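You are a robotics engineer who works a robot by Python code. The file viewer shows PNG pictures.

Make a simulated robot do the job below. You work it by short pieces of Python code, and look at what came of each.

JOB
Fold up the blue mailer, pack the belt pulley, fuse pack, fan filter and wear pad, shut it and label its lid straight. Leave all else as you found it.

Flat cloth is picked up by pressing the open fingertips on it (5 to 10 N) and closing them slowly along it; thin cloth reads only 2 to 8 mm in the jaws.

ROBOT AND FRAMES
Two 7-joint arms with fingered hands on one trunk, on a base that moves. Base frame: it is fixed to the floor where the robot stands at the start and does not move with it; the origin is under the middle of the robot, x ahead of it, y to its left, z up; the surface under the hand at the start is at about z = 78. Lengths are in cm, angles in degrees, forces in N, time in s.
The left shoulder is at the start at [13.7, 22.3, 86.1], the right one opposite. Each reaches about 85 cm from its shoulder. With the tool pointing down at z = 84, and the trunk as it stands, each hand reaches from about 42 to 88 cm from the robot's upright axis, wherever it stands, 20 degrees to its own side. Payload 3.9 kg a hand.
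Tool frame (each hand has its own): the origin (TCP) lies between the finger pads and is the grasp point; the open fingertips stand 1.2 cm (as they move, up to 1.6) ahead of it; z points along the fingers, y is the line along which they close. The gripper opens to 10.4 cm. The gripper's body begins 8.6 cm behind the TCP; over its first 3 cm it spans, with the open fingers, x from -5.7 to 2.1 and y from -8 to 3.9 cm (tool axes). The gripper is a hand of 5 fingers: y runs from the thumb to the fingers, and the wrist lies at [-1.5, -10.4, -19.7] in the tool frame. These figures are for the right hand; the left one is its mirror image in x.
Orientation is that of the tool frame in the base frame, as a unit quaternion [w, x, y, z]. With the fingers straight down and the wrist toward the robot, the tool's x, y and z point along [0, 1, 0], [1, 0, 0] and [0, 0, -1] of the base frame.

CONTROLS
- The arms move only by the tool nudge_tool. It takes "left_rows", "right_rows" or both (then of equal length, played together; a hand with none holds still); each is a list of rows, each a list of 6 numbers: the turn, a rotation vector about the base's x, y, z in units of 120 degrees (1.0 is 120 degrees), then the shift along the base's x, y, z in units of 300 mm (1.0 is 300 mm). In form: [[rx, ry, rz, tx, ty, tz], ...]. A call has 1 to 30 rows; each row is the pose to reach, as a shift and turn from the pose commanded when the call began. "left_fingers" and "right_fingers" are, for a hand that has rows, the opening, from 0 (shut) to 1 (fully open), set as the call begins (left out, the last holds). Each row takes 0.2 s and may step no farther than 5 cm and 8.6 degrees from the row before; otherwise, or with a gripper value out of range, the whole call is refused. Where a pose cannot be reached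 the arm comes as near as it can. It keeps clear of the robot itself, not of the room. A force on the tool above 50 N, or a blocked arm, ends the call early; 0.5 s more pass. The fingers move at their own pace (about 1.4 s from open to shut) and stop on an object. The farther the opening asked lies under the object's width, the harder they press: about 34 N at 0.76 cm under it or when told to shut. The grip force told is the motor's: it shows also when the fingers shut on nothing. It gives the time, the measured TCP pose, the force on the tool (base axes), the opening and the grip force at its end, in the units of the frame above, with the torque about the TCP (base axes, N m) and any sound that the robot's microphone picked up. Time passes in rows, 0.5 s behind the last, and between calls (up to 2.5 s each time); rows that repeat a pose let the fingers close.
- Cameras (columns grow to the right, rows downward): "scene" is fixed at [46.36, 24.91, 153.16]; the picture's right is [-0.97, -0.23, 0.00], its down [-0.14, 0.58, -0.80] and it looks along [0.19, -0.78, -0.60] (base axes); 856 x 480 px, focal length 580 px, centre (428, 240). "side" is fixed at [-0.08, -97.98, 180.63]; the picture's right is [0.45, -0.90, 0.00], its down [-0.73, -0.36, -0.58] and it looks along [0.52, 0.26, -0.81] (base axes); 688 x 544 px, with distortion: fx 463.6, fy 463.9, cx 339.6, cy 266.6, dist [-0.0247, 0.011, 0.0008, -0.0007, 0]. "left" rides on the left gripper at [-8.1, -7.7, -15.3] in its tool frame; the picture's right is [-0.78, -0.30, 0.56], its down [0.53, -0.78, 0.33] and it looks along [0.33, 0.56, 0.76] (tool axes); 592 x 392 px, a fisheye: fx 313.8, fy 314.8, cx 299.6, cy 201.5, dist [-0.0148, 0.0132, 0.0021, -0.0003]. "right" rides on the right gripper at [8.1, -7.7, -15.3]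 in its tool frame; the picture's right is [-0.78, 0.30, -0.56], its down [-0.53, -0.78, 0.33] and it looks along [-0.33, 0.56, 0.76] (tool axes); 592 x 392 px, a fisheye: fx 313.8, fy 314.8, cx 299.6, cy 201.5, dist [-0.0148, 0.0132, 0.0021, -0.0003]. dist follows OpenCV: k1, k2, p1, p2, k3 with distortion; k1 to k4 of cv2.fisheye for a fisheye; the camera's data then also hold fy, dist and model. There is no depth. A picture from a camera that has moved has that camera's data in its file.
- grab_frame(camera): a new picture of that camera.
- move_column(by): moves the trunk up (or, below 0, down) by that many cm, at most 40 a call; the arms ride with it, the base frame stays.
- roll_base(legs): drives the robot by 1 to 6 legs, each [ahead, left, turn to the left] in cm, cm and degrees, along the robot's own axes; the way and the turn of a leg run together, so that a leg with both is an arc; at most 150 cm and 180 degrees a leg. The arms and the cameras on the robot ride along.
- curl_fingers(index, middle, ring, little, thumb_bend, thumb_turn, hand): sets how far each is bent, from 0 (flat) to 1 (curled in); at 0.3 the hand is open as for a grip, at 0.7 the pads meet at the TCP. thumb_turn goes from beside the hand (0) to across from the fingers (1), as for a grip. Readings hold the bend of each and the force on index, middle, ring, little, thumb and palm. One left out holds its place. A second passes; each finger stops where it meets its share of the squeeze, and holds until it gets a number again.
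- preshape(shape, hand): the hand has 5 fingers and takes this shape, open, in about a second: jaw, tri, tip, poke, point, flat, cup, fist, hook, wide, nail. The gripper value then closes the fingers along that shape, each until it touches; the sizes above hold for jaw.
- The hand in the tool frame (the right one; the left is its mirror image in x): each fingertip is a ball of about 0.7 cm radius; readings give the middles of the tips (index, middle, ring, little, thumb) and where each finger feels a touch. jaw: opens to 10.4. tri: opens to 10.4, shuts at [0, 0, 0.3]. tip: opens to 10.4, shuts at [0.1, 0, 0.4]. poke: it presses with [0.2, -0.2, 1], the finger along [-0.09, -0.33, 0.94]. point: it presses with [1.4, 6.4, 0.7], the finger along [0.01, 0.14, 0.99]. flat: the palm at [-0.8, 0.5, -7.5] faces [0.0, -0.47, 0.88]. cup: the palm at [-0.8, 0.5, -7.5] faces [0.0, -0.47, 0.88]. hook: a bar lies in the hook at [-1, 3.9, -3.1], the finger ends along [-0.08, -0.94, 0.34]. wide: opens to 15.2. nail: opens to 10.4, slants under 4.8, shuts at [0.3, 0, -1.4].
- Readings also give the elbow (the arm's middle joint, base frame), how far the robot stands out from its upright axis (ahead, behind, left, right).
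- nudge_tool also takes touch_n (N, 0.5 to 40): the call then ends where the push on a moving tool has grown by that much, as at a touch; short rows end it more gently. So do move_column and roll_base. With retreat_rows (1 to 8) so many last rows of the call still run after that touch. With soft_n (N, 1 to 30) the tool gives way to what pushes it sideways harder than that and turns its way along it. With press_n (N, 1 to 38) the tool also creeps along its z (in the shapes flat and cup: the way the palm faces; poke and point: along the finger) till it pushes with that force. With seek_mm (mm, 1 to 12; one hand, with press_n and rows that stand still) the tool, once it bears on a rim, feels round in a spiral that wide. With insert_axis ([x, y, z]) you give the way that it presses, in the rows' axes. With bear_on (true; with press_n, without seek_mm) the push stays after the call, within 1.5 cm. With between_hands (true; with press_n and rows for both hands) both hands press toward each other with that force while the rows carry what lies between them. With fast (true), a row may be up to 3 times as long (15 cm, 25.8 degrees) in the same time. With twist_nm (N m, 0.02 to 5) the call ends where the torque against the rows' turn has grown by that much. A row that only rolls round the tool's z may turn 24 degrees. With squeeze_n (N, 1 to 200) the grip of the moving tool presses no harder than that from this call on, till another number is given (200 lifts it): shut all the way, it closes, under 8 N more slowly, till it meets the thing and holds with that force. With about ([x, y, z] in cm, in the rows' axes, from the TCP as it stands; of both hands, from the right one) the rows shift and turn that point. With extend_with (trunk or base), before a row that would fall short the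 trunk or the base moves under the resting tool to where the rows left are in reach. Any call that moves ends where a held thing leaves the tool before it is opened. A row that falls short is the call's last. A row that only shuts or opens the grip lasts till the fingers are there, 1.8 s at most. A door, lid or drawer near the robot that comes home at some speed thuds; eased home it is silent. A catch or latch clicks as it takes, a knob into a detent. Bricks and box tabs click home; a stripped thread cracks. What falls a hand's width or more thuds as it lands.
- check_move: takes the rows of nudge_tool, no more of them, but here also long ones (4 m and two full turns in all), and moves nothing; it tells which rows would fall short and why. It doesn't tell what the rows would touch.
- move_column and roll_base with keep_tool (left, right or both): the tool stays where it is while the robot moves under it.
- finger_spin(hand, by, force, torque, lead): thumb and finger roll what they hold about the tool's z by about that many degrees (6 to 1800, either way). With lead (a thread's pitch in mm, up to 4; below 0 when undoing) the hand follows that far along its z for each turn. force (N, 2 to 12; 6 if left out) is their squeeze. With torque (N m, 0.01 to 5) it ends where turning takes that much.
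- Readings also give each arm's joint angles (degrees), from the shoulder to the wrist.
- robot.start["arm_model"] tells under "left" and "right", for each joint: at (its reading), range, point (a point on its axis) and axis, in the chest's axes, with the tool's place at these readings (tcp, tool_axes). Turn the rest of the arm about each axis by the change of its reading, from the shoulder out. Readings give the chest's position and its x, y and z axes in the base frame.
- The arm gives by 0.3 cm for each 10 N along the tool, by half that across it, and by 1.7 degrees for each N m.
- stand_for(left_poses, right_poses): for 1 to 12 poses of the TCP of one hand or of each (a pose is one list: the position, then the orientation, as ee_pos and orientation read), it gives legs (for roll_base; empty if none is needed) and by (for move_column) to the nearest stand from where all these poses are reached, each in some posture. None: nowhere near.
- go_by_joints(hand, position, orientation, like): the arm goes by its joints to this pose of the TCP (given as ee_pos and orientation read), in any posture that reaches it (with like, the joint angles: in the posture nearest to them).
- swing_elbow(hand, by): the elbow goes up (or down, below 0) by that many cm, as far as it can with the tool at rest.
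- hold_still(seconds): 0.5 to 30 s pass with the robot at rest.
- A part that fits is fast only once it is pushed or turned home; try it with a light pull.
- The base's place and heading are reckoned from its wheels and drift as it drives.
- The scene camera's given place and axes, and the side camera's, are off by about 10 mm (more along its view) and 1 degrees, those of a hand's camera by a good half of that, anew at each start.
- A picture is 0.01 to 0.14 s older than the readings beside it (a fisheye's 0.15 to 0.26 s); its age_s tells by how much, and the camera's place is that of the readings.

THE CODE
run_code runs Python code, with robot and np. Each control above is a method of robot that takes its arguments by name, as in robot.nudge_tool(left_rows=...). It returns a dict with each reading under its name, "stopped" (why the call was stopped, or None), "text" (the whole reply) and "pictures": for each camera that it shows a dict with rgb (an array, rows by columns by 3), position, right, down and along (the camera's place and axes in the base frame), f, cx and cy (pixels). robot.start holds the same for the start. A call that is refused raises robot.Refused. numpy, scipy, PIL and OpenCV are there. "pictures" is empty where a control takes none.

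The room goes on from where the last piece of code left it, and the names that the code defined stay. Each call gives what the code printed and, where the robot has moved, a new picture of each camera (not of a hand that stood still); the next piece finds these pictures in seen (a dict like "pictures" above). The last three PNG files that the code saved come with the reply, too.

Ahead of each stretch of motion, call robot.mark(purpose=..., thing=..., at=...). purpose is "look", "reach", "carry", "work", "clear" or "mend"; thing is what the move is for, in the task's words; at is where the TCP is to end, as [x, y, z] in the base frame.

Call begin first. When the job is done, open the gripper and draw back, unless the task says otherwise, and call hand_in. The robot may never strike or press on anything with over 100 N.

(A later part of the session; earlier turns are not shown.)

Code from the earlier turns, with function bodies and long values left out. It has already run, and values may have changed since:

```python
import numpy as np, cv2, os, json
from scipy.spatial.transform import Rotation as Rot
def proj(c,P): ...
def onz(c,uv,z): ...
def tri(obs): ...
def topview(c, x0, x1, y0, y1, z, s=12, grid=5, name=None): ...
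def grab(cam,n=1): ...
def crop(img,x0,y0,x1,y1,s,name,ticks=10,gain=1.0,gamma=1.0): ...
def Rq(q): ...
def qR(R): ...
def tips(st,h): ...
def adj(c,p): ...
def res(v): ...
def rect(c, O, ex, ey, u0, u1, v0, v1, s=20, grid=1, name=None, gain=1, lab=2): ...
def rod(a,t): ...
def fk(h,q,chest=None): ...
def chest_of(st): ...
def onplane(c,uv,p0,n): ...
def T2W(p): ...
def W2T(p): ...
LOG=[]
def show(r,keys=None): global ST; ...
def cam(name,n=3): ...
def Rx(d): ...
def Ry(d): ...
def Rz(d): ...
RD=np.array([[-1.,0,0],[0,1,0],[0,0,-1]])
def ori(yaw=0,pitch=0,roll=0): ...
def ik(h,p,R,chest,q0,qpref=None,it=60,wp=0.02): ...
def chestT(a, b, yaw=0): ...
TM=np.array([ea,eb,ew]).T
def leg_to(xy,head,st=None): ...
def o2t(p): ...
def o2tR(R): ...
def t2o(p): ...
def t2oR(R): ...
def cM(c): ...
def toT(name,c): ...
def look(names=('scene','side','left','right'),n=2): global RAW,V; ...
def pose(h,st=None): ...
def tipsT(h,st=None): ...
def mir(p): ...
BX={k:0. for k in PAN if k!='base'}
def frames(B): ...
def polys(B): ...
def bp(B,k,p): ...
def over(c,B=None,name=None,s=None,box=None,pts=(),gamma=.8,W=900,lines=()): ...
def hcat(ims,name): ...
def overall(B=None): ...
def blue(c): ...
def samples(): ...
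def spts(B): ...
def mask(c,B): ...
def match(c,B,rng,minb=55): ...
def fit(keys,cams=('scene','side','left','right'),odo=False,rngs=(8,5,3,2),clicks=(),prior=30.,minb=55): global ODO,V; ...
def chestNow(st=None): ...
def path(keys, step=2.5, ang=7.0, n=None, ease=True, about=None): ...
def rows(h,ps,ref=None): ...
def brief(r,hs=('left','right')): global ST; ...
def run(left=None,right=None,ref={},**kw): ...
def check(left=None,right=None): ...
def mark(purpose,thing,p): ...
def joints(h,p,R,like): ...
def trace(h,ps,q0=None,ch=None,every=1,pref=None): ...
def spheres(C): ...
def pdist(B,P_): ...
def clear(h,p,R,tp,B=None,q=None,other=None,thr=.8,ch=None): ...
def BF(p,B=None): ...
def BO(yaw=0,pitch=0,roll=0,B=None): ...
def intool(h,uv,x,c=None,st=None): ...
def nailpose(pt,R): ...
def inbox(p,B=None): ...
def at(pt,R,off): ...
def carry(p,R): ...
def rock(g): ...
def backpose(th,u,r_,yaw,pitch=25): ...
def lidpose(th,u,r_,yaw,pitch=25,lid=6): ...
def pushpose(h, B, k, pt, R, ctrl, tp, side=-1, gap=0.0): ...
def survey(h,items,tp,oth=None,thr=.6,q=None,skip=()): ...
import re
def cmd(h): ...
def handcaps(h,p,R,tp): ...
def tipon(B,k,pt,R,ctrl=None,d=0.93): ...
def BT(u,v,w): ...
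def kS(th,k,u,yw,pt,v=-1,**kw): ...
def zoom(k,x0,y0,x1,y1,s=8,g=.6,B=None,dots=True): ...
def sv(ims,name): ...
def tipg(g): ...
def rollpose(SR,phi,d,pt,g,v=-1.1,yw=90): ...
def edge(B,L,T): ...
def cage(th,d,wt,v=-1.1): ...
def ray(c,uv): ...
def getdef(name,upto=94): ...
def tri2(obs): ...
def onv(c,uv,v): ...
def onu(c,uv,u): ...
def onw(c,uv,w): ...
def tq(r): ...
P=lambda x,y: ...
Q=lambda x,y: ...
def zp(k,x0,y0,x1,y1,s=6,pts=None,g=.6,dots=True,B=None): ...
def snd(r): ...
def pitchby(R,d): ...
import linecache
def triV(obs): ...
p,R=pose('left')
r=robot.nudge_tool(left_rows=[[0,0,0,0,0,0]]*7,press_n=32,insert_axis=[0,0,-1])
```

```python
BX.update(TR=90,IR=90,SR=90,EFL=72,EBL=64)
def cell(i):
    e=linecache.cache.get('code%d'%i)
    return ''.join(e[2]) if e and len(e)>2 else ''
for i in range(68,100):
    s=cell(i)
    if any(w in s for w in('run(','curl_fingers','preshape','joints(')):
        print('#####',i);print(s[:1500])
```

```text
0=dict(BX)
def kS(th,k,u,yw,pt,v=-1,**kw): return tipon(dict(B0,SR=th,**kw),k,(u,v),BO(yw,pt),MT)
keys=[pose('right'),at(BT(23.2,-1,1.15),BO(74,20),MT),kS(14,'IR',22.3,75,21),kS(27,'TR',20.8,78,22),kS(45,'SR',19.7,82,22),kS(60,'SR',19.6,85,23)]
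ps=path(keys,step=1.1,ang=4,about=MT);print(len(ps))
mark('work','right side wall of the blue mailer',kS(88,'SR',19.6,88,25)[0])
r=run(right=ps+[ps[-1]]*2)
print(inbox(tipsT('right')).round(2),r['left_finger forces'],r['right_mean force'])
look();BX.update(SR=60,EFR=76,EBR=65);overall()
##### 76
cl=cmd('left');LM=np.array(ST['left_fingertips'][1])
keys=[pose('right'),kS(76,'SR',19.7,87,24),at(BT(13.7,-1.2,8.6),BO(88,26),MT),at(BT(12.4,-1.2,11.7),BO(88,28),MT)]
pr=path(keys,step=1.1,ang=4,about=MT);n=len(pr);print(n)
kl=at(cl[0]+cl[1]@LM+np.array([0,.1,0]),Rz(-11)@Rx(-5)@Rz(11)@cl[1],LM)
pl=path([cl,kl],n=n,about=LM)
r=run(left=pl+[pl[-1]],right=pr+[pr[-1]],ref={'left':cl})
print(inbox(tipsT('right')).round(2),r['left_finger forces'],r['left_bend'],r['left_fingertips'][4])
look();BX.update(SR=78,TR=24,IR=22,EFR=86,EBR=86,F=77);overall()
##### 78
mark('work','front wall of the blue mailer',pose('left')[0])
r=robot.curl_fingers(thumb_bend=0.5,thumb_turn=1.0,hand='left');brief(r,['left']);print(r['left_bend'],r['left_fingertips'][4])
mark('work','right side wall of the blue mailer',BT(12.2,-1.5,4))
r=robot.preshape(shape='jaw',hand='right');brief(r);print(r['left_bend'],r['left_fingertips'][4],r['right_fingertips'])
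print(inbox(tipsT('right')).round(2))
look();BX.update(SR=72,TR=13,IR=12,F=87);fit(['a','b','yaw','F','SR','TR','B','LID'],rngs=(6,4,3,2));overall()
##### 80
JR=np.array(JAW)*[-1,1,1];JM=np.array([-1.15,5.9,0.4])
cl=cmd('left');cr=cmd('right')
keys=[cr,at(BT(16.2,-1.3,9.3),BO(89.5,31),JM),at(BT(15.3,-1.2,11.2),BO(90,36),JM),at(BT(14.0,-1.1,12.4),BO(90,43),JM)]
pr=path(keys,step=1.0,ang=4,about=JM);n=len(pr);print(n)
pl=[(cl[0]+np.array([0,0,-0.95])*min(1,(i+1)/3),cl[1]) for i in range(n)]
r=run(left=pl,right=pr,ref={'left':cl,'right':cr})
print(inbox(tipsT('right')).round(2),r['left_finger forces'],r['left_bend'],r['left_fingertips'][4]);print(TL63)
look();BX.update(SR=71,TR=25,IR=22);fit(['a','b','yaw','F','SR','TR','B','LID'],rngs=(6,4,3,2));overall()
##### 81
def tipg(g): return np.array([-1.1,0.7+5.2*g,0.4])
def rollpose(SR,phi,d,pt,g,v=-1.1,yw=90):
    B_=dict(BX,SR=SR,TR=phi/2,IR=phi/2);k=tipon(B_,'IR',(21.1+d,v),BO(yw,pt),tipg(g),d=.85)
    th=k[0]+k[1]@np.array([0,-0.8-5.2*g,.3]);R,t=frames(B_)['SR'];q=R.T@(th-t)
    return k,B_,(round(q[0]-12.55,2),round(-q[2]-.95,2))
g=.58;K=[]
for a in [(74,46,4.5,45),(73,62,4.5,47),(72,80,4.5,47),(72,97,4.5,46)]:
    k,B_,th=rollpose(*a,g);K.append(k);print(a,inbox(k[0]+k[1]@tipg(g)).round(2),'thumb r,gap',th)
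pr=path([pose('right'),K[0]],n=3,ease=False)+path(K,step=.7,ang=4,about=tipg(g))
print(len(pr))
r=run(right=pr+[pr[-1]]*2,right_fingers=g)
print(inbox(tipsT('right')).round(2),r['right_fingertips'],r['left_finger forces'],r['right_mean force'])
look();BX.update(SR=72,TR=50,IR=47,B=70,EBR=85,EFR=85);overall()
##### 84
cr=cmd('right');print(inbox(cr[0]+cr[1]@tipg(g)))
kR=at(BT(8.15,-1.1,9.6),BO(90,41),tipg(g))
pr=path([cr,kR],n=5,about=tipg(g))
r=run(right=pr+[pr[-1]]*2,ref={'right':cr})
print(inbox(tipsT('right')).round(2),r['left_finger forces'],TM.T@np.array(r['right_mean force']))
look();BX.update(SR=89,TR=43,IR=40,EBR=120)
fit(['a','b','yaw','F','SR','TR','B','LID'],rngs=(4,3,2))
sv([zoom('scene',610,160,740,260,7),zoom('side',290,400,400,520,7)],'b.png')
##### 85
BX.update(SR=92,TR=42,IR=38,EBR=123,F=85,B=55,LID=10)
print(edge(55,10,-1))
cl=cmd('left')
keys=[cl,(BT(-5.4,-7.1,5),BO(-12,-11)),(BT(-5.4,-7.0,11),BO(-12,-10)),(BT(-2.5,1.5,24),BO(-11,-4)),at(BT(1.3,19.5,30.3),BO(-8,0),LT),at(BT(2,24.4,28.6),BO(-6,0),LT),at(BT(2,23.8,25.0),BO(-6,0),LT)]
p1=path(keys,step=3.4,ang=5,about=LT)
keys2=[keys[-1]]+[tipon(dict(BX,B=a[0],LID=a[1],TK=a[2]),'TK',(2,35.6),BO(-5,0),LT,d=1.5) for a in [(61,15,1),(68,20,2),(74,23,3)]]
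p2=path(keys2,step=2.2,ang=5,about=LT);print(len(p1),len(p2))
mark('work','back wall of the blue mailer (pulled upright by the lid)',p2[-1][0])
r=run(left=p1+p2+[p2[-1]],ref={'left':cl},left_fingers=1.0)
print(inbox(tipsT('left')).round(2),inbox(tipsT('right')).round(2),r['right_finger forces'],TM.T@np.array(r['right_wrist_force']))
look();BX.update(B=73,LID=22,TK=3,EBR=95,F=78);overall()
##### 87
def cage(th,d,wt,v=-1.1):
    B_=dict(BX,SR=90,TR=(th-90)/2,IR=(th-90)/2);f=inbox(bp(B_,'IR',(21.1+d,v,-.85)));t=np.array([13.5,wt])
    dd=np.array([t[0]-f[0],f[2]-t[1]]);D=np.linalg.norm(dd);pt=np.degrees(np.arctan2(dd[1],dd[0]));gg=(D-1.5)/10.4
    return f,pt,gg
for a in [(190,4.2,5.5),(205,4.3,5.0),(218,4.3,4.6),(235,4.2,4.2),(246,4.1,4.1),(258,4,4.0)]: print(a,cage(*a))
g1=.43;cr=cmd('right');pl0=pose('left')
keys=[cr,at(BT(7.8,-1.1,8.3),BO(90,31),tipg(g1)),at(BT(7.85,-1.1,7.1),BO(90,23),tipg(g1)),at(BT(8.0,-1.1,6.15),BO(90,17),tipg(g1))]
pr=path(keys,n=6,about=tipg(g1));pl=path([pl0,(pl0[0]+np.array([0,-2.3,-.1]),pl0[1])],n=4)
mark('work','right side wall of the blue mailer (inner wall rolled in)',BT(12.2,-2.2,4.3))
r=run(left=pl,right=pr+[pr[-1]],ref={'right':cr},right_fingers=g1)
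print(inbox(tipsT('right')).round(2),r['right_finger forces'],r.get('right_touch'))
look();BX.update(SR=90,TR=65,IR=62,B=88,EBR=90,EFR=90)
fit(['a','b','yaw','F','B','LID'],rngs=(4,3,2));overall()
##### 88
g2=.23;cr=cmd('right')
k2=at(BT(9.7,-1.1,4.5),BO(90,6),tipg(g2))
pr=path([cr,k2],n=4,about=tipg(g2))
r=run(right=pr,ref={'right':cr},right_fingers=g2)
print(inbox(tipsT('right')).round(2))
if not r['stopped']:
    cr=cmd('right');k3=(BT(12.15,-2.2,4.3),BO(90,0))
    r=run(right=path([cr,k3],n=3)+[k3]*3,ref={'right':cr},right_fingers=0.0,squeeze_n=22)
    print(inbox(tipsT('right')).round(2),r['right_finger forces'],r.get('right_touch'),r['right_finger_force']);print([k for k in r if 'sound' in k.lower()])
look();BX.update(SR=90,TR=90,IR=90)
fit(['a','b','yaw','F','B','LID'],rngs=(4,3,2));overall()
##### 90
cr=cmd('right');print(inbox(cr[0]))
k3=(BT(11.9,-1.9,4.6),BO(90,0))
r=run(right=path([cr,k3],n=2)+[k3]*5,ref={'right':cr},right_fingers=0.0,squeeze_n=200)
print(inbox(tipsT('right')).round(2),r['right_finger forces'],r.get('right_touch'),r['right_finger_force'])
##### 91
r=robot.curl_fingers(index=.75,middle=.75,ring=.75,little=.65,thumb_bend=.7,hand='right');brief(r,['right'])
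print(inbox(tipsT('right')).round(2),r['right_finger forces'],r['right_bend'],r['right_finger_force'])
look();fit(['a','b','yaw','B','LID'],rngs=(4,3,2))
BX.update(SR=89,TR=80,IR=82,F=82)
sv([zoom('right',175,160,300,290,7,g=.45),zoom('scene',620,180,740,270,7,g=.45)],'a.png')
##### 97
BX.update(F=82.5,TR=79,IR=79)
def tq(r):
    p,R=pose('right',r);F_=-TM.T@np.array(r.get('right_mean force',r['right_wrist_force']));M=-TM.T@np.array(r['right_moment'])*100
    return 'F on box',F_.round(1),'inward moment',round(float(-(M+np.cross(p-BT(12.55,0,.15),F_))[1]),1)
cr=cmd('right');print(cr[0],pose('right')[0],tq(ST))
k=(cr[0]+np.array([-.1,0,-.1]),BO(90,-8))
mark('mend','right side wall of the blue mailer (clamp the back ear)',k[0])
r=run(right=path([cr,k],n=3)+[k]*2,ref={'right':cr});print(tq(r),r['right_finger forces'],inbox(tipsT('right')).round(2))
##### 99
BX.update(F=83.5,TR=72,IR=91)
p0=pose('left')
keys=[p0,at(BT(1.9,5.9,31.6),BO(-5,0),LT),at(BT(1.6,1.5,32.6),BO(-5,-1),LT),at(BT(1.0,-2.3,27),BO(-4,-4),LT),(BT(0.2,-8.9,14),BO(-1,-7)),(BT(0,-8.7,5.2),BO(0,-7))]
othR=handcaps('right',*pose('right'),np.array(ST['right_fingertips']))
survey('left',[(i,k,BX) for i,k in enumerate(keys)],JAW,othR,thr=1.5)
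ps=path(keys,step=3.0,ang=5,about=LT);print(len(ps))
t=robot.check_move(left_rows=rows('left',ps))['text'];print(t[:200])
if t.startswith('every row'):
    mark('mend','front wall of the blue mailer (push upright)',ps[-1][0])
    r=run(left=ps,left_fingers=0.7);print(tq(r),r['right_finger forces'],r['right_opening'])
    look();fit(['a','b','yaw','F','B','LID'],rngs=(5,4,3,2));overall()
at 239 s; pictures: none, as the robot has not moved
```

```python
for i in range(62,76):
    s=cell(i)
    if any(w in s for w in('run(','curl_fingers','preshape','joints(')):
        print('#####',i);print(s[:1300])
for l in LOG:
    if 140<l['time_s']<192: print(l['time_s'],l['right_shape'],np.round(TM.T@np.array(l['right_wrist_force']),1),l['right_finger forces'],l['right_opening'])
```

```text
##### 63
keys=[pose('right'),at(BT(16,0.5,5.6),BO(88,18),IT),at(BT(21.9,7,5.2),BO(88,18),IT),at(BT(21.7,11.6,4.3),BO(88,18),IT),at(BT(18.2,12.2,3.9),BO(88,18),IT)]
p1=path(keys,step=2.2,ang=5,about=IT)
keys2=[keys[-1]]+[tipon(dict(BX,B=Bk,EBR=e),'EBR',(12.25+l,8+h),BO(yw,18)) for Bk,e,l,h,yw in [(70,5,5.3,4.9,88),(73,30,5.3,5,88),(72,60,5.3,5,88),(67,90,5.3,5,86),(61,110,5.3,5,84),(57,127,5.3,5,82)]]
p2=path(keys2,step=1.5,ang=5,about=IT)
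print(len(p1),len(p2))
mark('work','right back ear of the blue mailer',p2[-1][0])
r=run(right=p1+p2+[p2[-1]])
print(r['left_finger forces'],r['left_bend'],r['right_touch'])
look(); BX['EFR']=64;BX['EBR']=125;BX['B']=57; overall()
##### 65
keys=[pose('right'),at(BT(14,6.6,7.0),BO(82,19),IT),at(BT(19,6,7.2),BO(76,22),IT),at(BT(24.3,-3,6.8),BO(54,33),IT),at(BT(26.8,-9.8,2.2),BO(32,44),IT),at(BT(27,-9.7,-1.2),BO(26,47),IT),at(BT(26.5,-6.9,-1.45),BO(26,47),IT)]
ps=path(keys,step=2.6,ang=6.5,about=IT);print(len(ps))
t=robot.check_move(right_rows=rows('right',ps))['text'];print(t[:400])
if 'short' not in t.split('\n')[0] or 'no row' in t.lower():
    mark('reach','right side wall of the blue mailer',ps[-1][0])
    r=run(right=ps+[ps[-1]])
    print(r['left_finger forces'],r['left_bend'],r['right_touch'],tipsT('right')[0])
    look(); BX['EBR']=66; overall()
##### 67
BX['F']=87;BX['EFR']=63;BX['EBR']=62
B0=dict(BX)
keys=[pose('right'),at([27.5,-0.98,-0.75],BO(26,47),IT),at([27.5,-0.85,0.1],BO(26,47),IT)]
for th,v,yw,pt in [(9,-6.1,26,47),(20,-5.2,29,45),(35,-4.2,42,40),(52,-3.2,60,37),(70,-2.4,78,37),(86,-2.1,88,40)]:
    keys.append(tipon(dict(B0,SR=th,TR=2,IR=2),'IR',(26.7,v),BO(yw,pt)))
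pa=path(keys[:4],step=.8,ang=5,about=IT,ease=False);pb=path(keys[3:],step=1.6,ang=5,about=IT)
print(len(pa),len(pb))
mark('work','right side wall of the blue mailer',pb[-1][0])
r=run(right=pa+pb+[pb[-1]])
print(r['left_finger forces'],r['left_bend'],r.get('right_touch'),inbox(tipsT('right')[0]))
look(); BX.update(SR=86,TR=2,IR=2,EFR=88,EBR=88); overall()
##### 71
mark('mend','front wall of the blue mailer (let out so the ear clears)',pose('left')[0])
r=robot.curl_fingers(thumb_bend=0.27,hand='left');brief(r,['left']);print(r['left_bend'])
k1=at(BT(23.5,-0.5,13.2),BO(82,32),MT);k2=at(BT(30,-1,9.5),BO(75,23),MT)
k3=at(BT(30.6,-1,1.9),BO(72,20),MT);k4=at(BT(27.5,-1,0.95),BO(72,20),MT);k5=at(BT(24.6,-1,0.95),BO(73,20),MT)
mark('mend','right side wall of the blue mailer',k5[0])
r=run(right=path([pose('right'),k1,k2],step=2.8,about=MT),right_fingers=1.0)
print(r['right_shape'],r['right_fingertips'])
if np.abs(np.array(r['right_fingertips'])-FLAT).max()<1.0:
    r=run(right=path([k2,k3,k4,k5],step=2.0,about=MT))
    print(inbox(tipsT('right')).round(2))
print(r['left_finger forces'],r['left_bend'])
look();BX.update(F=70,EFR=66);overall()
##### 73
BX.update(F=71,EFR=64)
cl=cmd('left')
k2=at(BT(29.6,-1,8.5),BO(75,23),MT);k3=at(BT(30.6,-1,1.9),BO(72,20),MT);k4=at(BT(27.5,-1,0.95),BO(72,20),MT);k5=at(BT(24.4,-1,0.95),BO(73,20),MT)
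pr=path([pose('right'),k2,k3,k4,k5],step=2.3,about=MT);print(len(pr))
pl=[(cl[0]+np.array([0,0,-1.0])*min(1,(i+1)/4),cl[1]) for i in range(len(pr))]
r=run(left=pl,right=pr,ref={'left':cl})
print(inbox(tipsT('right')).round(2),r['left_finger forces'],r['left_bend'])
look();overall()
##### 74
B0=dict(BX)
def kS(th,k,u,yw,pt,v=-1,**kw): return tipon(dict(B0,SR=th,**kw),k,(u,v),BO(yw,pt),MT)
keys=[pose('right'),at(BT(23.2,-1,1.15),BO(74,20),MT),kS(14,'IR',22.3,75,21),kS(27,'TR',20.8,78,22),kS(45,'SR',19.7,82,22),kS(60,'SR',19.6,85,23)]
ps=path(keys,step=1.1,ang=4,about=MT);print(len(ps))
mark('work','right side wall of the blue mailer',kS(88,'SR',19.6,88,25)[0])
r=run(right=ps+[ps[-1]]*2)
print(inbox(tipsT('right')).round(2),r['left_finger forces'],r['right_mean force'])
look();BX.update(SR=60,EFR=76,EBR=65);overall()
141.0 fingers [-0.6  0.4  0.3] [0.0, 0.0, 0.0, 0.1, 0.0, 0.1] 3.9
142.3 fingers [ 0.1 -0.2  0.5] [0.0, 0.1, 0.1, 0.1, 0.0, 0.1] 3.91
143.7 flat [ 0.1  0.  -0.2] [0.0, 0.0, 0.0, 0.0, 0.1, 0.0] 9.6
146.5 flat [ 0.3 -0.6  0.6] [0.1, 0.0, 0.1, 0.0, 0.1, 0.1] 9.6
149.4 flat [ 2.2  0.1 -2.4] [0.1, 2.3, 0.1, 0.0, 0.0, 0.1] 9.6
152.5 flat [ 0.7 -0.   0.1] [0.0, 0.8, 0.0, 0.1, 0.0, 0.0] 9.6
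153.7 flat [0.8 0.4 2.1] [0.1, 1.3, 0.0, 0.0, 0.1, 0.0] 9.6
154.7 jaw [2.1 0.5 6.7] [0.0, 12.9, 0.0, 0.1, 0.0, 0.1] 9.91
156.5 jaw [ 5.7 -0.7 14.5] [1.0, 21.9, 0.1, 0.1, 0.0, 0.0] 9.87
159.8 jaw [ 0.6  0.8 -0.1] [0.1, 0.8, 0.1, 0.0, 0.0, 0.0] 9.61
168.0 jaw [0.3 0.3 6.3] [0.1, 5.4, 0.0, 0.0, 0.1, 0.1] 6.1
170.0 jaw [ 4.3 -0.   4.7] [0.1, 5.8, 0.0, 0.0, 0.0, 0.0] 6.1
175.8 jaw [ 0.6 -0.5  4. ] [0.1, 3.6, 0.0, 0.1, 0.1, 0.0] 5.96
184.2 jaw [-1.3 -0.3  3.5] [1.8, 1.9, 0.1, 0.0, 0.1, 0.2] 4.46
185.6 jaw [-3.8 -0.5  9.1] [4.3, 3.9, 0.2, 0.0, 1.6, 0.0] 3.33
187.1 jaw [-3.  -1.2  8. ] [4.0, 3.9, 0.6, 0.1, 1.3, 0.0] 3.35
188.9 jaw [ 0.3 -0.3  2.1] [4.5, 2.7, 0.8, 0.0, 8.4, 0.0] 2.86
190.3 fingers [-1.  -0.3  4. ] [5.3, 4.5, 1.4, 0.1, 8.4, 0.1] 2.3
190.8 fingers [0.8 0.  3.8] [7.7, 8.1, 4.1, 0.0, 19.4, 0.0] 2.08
at 239 s; pictures: none, as the robot has not moved
```

```python
BX.update(F=85.5,B=85,roll=0,tilt=0,w=0)
ITL=np.array([-1.2,9.6,-2.44])
IDXL=np.array([[-1.2,9.6,-2.44],[0.99,-0.71,-5.55],[2.54,-0.99,-5.82],[3.61,-0.93,-6.1],[-1.81,3.32,-2.72]])
BG=dict(BX,a=0.5,b=9.6,yaw=14)
def Tbox(B): return Rz(B['yaw']),np.array([B['a'],B['b'],0.])
def carry(k,B0,B1):
    R0,t0=Tbox(B0);R1,t1=Tbox(B1);return (R1@R0.T@(k[0]-t0)+t1,R1@R0.T@k[1])
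def BTB(B,u,v,w): R,t=Tbox(B);return R@np.array([u,v,w],float)+t
cr=cmd('right');cl=cmd('left');print(cr[0],pose('right')[0],cl[0],pose('left')[0])
kr=carry(cr,BX,BG)
trace('right',path([cr,kr],n=6),every=2)
print([BTB(BG,u,-8.1,0).round(1) for u in(-28.7,-20,-12.5,0,12.5)])
q=ST['left_joint angles']
for yw in(-15,-25,-35,-45):
    k=at([-17.3,-1.2,-1.2],ori(yw,46),ITL)
    pl=path([cl,(np.array([-8,-12,4.]),ori(-25,25)),k],n=14)
    qq=trace('left',pl,every=20)
    survey('left',[(yw,k,BG)],IDXL,thr=1.2,q=qq)
    print(robot.check_move(left_rows=rows('left',pl,cl))['text'][:300])
```

```text
[12.06  4.74  2.26] [12.1   4.73  2.54] [ 6.36 -4.37  5.44] [ 6.28 -4.84  6.93]
0 [ 41.  38. -45. 106.  76. -83. -45.] 0.0 0.0 elb [ 41. -14.  16.] wr [20.  7. 23.]
2 [ 49.  35. -52.  96.  84. -86. -61.] 0.0 0.0 elb [ 40. -11.  18.] wr [20. 11. 23.]
4 [ 57.  32. -59.  86.  90. -90. -77.] 0.0 0.0 elb [38. -8. 21.] wr [19. 15. 23.]
5 [ 60.  31. -62.  83.  92. -90. -81.] 0.0 0.0 elb [38. -7. 21.] wr [18. 16. 23.]
[array([-25.4,  -5.2,   0. ]), array([-16.9,  -3.1,   0. ]), array([-9.7, -1.3,  0. ]), array([2.5, 1.7, 0. ]), array([14.6,  4.8,  0. ])]
0 [  89.    7. -120.  135.   20.  -88.  114.] 0.0 0.0 elb [-25.   2.  33.] wr [ -3. -17.  23.]
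2 [  78.   14. -126.  143.    0. -103.  111.] 1.8 2.8 elb [-29.  -0.  27.] wr [ -8. -21.  21.]
3 [  69.   21. -128.  143.  -14. -106.  104.] 3.8 6.1 elb [-33.  -3.  23.] wr [-10. -22.  18.]
4 [  59.   31. -128.  143.  -29. -103.   94.] 4.9 7.9 elb [-38.  -7.  19.] wr [-13. -24.  16.]
5 [  49.   42. -125.  143.  -41.  -95.   88.] 5.1 8.1 elb [-43. -13.  18.] wr [-16. -26.  14.]
6 [  41.   50. -120.  143.  -51.  -87.   87.] 4.4 6.7 elb [-47. -18.  18.] wr [-18. -27.  13.]
7 [  34.   56. -116.  143.  -59.  -81.   90.] 2.4 3.5 elb [-49. -21.  19.] wr [-20. -28.  13.]
13 [ 14.  57. -95. 107. -87. -72. 129.] 0.0 0.0 elb [-49. -27.  17.] wr [-27. -26.  -4.]
-15 [ 11.  57. -91. 107. -88. -71. 129.] 0.0 elb [-49. -28.  17.] wr [-27. -26.  -4.] {'f0/SL': 0.5, 'f0/TL': 0.5, 'f0/IL': 0.5, 'f0/table': 0.5}
left hand would fall short: row 3, 4, 5, 6, 7, 8, 9, 10, 11, 12, 13 (row 3: joint 4 at its end (1 is at the shoulder); short by 1.9 cm and 2.0 degrees; another posture of the arm reaches the last pose; with extend_with the robot looks for a place from which the rows are in reach)
left fingertips at 
0 [  89.    7. -120.  135.   20.  -88.  114.] 0.0 0.0 elb [-25.   2.  33.] wr [ -3. -17.  23.]
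2 [  77.   14. -126.  143.    0. -103.  111.] 1.9 2.9 elb [-29.  -0.  27.] wr [ -8. -21.  20.]
3 [  69.   21. -128.  143.  -14. -106.  103.] 3.8 6.2 elb [-33.  -3.  23.] wr [-10. -23.  18.]
4 [  59.   31. -128.  143.  -30. -103.   94.] 4.9 7.9 elb [-38.  -8.  19.] wr [-13. -24.  16.]
5 [  49.   42. -125.  143.  -42.  -95.   88.] 5.1 8.0 elb [-43. -13.  18.] wr [-16. -26.  14.]
6 [  41.   52. -121.  143.  -51.  -85.   88.] 4.4 6.6 elb [-47. -18.  19.] wr [-19. -27.  13.]
7 [  35.   59. -117.  143.  -59.  -76.   92.] 2.3 3.3 elb [-50. -22.  20.] wr [-21. -28.  13.]
13 [ 19.  61. -98. 105. -95. -64. 138.] 0.0 0.0 elb [-50. -26.  19.] wr [-31. -24.  -4.]
-25 [ 17.  61. -95. 105. -96. -63. 138.] 0.0 elb [-50. -27.  19.] wr [-31. -24.  -4.] {'f0/SL': 0.6, 'f0/TL': 0.5, 'f0/IL': 0.5, 'f0/table': 0.5}
left hand would fall short: row 3, 4, 5, 6, 7, 8, 9, 10, 11, 12, 13 (row 3: joint 4 at its end (1 is at the shoulder); short by 1.9 cm and 2.0 degrees; another posture of the arm reaches the last pose; with extend_with the robot looks for a place from which the rows are in reach)
left fingertips at 
0 [  89.    7. -120.  135.   20.  -89.  114.] 0.0 0.0 elb [-25.   2.  33.] wr [ -3. -17.  23.]
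2 [  77.   14. -126.  143.   -0. -104.  111.] 1.9 3.0 elb [-29.  -0.  26.] wr [ -8. -21.  20.]
3 [  69.   21. -129.  143.  -15. -107.  103.] 3.9 6.3 elb [-33.  -3.  22.] wr [-10. -23.  18.]
4 [  58.   32. -128.  143.  -31. -103.   94.] 4.9 8.0 elb [-38.  -8.  19.] wr [-13. -24.  16.]
5 [  49.   43. -125.  143.  -43.  -94.   88.] 5.1 7.9 elb [-44. -14.  18.] wr [-16. -26.  14.]
6 [  42.   53. -121.  143.  -52.  -82.   89.] 4.4 6.4 elb [-48. -18.  19.] wr [-19. -27.  13.]
7 [  36.   62. -117.  143.  -60.  -72.   94.] 2.1 2.9 elb [-51. -22.  22.] wr [-22. -27.  13.]
13 [  25.   64. -101.  102. -105.  -58.  150.] 0.0 0.0 elb [-51. -25.  21.] wr [-35. -21.  -4.]
-35 [  24.   64. -100.  102. -105.  -58.  150.] 0.0 elb [-51. -25.  21.] wr [-35. -21.  -4.] {'f0/SL': 0.6, 'f0/TL': 0.5, 'f0/IL': 0.5, 'f0/table': 0.5}
left hand would fall short: row 3, 4, 5, 6, 7, 8, 9, 10, 11, 12, 13 (row 3: joint 4 at its end (1 is at the shoulder); short by 2.1 cm and 2.0 degrees; another posture of the arm reaches the last pose; with extend_with the robot looks for a place from which the rows are in reach)
left fingertips at 
0 [  89.    7. -120.  135.   20.  -89.  114.] 0.0 0.0 elb [-25.   2.  33.] wr [ -3. -17.  23.]
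2 [  77.   14. -126.  143.   -1. -104.  111.] 2.0 3.2 elb [-29.  -0.  26.] wr [ -8. -21.  20.]
3 [  68.   22. -129.  143.  -16. -107.  103.] 4.0 6.5 elb [-33.  -3.  22.] wr [-10. -23.  18.]
4 [  58.   33. -128.  143.  -32. -102.   93.] 4.9 8.0 elb [-39.  -8.  19.] wr [-13. -24.  15.]
5 [  48.   44. -125.  143.  -44.  -93.   88.] 5.0 7.9 elb [-44. -14.  18.] wr [-16. -26.  14.]
6 [  42.   55. -122.  143.  -53.  -79.   90.] 4.4 6.3 elb [-49. -19.  20.] wr [-20. -27.  13.]
7 [  38.   64. -118.  143.  -61.  -67.   96.] 1.9 2.5 elb [-51. -22.  23.] wr [-23. -27.  13.]
13 [  34.   65. -107.   97. -117.  -55.  162.] 0.0 0.0 elb [-52. -23.  23.] wr [-38. -18.  -4.]
-45 [  36.   65. -110.   97. -116.  -56.  162.] 0.0 elb [-51. -23.  23.] wr [-38. -18.  -4.] {'f0/SL': 0.6, 'f0/TL': 0.5, 'f0/IL': 0.4, 'palm/IL': 1.1, 'f3/table': 0.5, 'f0/table': 0.4}
left hand would fall short: row 3, 4, 5, 6, 7, 8, 9, 10, 11, 12, 13, 14 (row 3: joint 4 at its end (1 is at the shoulder); short by 2.2 cm and 2.0 degrees; another posture of the arm reaches the last pose; with extend_with the robot looks for a place from which the rows are in reach)
left fingertips
at 239 s; pictures: scene, side
```

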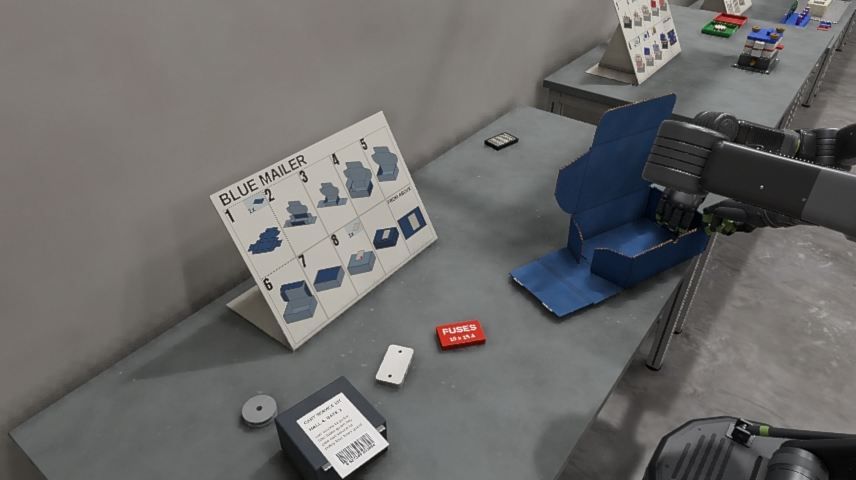

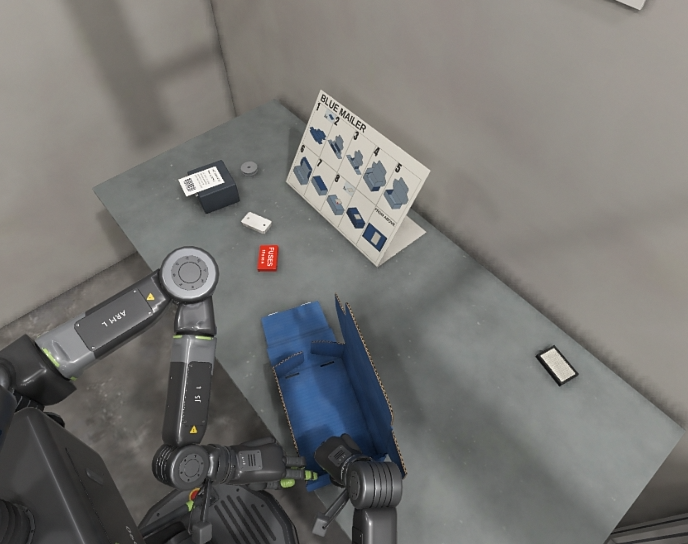

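```python
P0=np.array(ST['left_fingertips'][0]);pl0=pose('left');print(tipsT('left')[0],P0)
kE=at([-18.2,-5.2,-1.6],ori(-24,46),ITL);print('point tip at end',kE[0]+kE[1]@P0)
def tr(h,ps,q0=None):
    q=np.array(q0 if q0 is not None else ST[h+'_joint angles'],float);ch=chestNow();E=[];Q=[]
    for p,R in ps:
        q,e,er,pts=ik(h,p,R,ch,q,it=14);E.append(e);Q.append(q.copy())
    return max(E),np.array(Q)
cands={}
for nm,ks in {'low':[([10.2,-.8,11.2],-29,7),([7,-3.5,8],-36,6),([2,-4.5,1],-40,8),([-6,-4.5,-5],-38,16),([-13,-5,-6.5],-30,32)],
              'low2':[([10.2,-.8,11.0],-29,7),([7.5,-3.3,7],-34,5),([3.5,-4,-1],-36,6),([-5,-4.3,-6],-34,16),([-13,-5,-6.5],-28,32)]}.items():
    keys=[pl0]+[at(p,ori(y,pt),P0) for p,y,pt in ks]+[kE]
    pl=path(keys,step=2.8,ang=5,about=P0);cands[nm]=pl
    e,Q=tr('left',pl);print(nm,len(pl),e,Q[:,3].max(),Q[-1].round())
    print(robot.check_move(left_rows=rows('left',pl,cl))['text'][:400])
```

```text
[10.86  0.82  8.4 ] [-1.4   7.28 -0.44]
point tip at end [-18.09  -5.44  -4.66]
low 18 0.8528530071048988 143.0 [ 10.  62. -93. 105. -99. -68. 138.]
left hand would fall short: row 5 (row 5: joint 4 at its end (1 is at the shoulder); short by 2.8 cm and 1.0 degrees; another posture of the arm reaches the last pose; with extend_with the robot looks for a place from which the rows are in reach)
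left fingertips at the last pose, as now bent (base frame): [[18.5, -56.7, 73.3], [18.5, -53.4, 70.5], [14.4, -46.9, 72.2], [15.2, -45.8, 72.5], [15.1, -
low2 18 3.158969840160839e-14 141.70587226130118 [ 11.  62. -95. 105. -99. -68. 138.]
every row is in reach
left fingertips at the last pose, as now bent (base frame): [[18.5, -56.7, 73.3], [18.5, -53.4, 70.5], [14.4, -46.9, 72.2], [15.2, -45.8, 72.5], [15.1, -53.6, 72.2]]
at 239 s; pictures: scene, side
```

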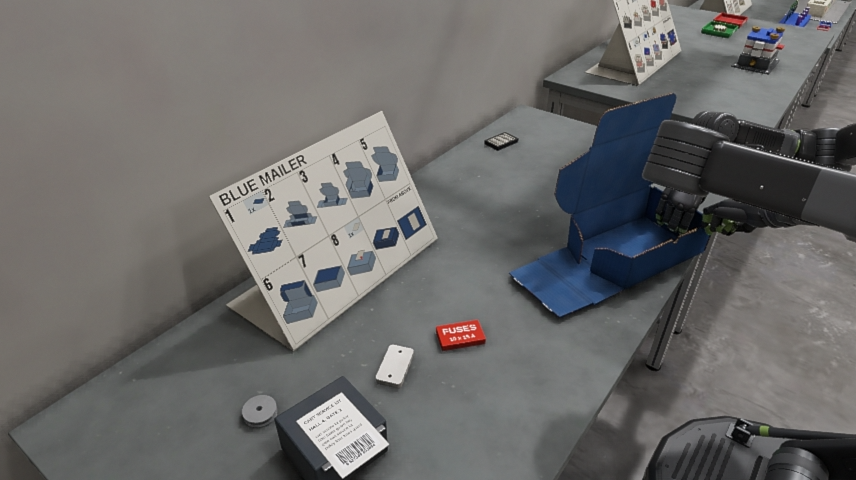

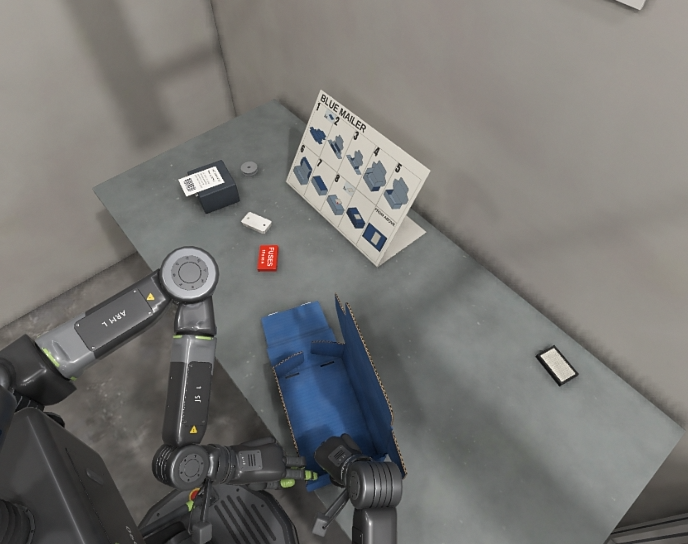

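```python
def cmd(h):
    t=robot.check_move(**{h+'_rows':[[0.,0,0,0,0,0]]})['text']
    m=re.search(h+r' fingertips at the last pose[^:]*: (\[\[.*?\]\])',t);tc=o2t(np.array(json.loads(m.group(1))))
    p,R=pose(h);L=np.array(ST[h+'_fingertips']);tm=tipsT(h)
    A=tm-tm.mean(0);Bm=tc-tc.mean(0);dR,_=Rot.align_vectors(Bm,A)
    s=np.linalg.svd(A)[1]
    if np.degrees(dR.magnitude())>1.5 and s[1]>2: R2=dR.as_matrix()@R
    else: R2=R
    p2=tc.mean(0)-R2@L.mean(0)
    if R2 is R and np.linalg.norm(p2-p)<.18: p2=p
    return (p2,R2)
def ypr(R):
    e=Rot.from_matrix(R@RD.T).as_euler('ZXY',degrees=True);return e.round(1)
cl=cmd('left');cr=cmd('right');print(cl[0],ypr(cl[1]),ypr(pose('left')[1]),cr[0],ypr(cr[1]),ypr(pose('right')[1]))
keys=[cl]+[at(p,ori(y,pt),P0) for p,y,pt in [([10.2,-.9,10.8],-29,5),([7.5,-3.6,7],-34,5),([3.5,-4.2,-1],-36,6),([-5,-4.5,-6],-34,16),([-13,-5,-6.5],-28,32)]]+[kE]
pl=path(keys,step=2.7,ang=5,about=P0);n=len(pl)
s_=np.r_[np.zeros(3),(1-np.cos(np.linspace(0,np.pi,n-3+1)[1:]))/2]
Bs=[dict(BX,a=BX['a']+(BG['a']-BX['a'])*s,b=BX['b']+(BG['b']-BX['b'])*s,yaw=BX['yaw']+(BG['yaw']-BX['yaw'])*s) for s in s_]
pr=[carry(cr,BX,B_) for B_ in Bs]
q=ST['left_joint angles']
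for i in range(n):
    q=survey('left',[(i,pl[i],Bs[i])],ST['left_fingertips'],oth=handcaps('right',*pr[i],ST['right_fingertips']),thr=1.5,q=q)
print(robot.check_move(left_rows=rows('left',pl,cl),right_rows=rows('right',pr,cr))['text'][:300])
```

```text
[ 6.15 -4.53  5.55] [-28.8   4.4   0.8] [-27.9   8.   -0.6] [12.06  4.74  2.26] [90.2 -5.6 -0.2] [90.2 -5.6 -0.2]
0 [  92.    7. -113.  133.   32.  -85.  108.] 0.0 elb [-25.   2.  35.] wr [ -1. -15.  26.] {'f0/F': 1.4, 'f1/F': 0.4, 'f0/EFR': -0.1, 'f0/SR': -0.1, 'f0/TR': -0.3, 'f0/IR': -0.3, 'f0/other': 0.2, 'f1/other': 0.9}
1 [  92.    8. -109.  136.   35.  -89.  107.] 0.0 elb [-25.   2.  35.] wr [ -1. -16.  28.] {'f0/other': 0.6}
2 [  90.    9. -110.  139.   32.  -90.  106.] 0.0 elb [-26.   2.  34.] wr [ -3. -17.  28.] {}
3 [  85.   13. -113.  142.   24.  -90.  103.] 0.0 elb [-28.   1.  31.] wr [ -5. -18.  26.] {}
4 [  78.   18. -115.  142.   16.  -89.   98.] 0.0 elb [-31.  -0.  28.] wr [ -6. -18.  23.] {}
5 [  70.   23. -114.  141.    9.  -87.   91.] 0.0 elb [-33.  -3.  24.] wr [ -8. -18.  21.] {}
6 [  62.   29. -112.  139.    2.  -84.   85.] 0.0 elb [-36.  -6.  20.] wr [ -9. -18.  18.] {}
7 [  54.   34. -109.  137.   -4.  -79.   79.] 0.0 elb [-39.  -9.  18.] wr [-10. -18.  16.] {}
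8 [  46.   40. -106.  136.  -13.  -72.   76.] 0.0 elb [-42. -13.  17.] wr [-13. -19.  14.] {}
9 [  38.   46. -103.  134.  -21.  -65.   76.] 0.0 elb [-45. -17.  17.] wr [-15. -20.  11.] {}
10 [ 32.  52. -99. 131. -29. -58.  78.] 0.0 elb [-47. -20.  17.] wr [-18. -21.   9.] {}
11 [ 26.  56. -96. 129. -38. -52.  83.] 0.0 elb [-49. -23.  18.] wr [-20. -22.   7.] {}
12 [ 18.  59. -91. 126. -51. -48.  92.] 0.0 elb [-50. -26.  19.] wr [-23. -23.   5.] {}
13 [ 12.  61. -87. 122. -65. -47. 103.] 0.0 elb [-50. -28.  19.] wr [-25. -24.   3.] {}
14 [  8.  62. -85. 118. -77. -48. 114.] 0.0 elb [-51. -29.  19.] wr [-27. -25.   1.] {}
15 [  5.  62. -83. 114. -87. -51. 124.] 0.0 elb [-51. -30.  19.] wr [-28. -26.  -1.] {}
16 [  3.  62. -83. 110. -95. -56. 131.] 0.0 elb [-51. -30.  19.] wr [-30. -27.  -2.] {}
17 [   2.   62.  -84.  107. -100.  -61.  137.] 0.0 elb [-51. -31.  19.] wr [-31. -28.  -3.] {}
18 [   2.   62.  -84.  105. -102.  -64.  139.] 0.0 elb [-51. -31.  19.] wr [-31. -28.  -4.] {}
every row is in reach
left fingertips at the last pose, as now bent (base frame): [[18.4, -56.7, 73.6], [18.5, -53.5, 70.5], [14.4, -46.8, 71.7], [15.2, -45.8, 72.0], [15.1, -53.6, 72.1]]
right fingertips at the last pose, as now bent (base frame): [[20.3, -90.5, 80.3], [21.9, -90.6, 81.1], [23.4, -
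at 239 s; pictures: scene, side
```

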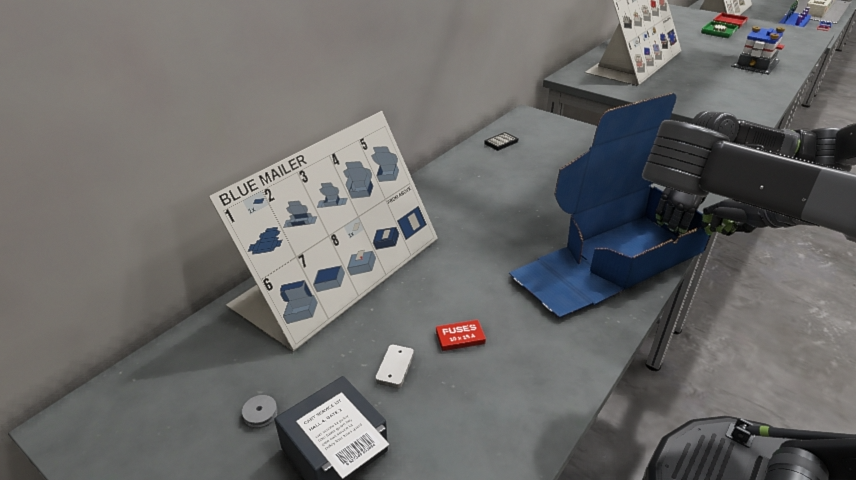

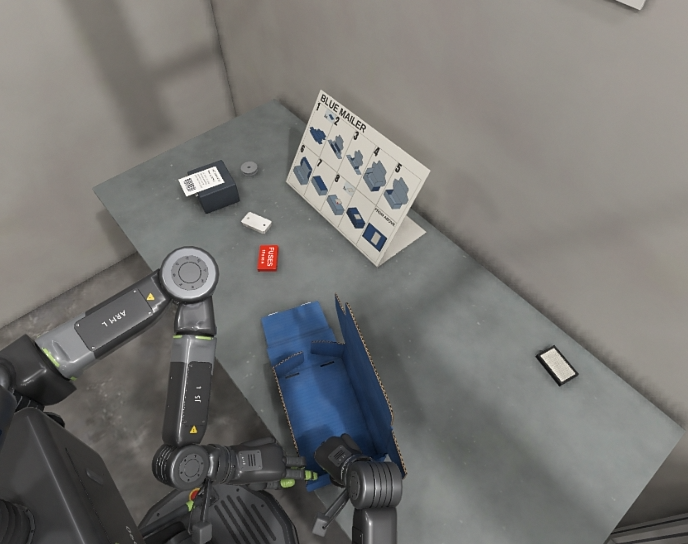

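```python
pr=[(p+np.array([0,0,.2])*min(1,max(0,(i-1)/2)),R) for i,(p,R) in enumerate(pr)]
mark('carry','blue mailer (turned so its left panel overhangs the edge)',pr[-1][0])
r=run(left=pl,right=pr,ref={'left':cl,'right':cr},left_fingers=1.0,squeeze_n=20);snd(r)
BX.update(BG)
look(n=3);fit(['a','b','yaw','F','B','LID','roll'],rngs=(14,8,5,3,2));overall()
print(tipsT('left'),inbox(tipsT('right')))
```

```text
t 243.5 stopped: None | ["left joints allow a turn about the tool's z of: [210.0, -220.0]", "right joints allow a turn about the tool's z of: [180.0, -110.0]"]
left p [-21.33  -9.13 -10.26] y [0.27 0.65 0.71] z [ 0.3   0.65 -0.7 ] F [-0.67  0.8  -0.3 ] open 9.58 ff [0.1, 0.0, 0.0, 0.0, 0.0, 0.1] q [  32.   59. -123.  106.  -90.  -80.  138.] elb [-49. -22.  20.]
right p [12.21 10.35  2.61] y [-0.81 -0.57 -0.09] z [ 0.08  0.05 -1.  ] F [-0.93 -0.62  1.3 ] open 0.95 ff [5.1, 2.0, 0.0, 0.0, 6.9, 0.1] q [ 53.  28. -50.  84.  84. -98. -80.] elb [36. -8. 18.]
[]
{'a': (0.45, 0.0), 'b': (12.65, 0.0), 'yaw': (-1.75, 0.1), 'F': (84.12, 0.3), 'B': (84.19, 0.5), 'LID': (8.23, 0.7), 'roll': (-0.03, 0.1)} ODO [-0.5  0.   0. ] {'scene': 236, 'side': 214, 'left': 16, 'right': 29} med 0.2
[[-18.47  -5.62  -5.84]
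 [-24.13 -12.83  -6.8 ]
 [-25.66 -12.81  -6.53]
 [-26.97 -12.58  -6.32]
 [-19.8   -9.55  -6.15]] [[11.31 -2.76  2.31]
 [11.14 -0.96  3.36]
 [10.84  0.5   3.95]
 [ 7.88  0.41  3.63]
 [13.4  -1.4   2.35]]
at 244 s; pictures: scene, right, left, side, a.png, b.png
```

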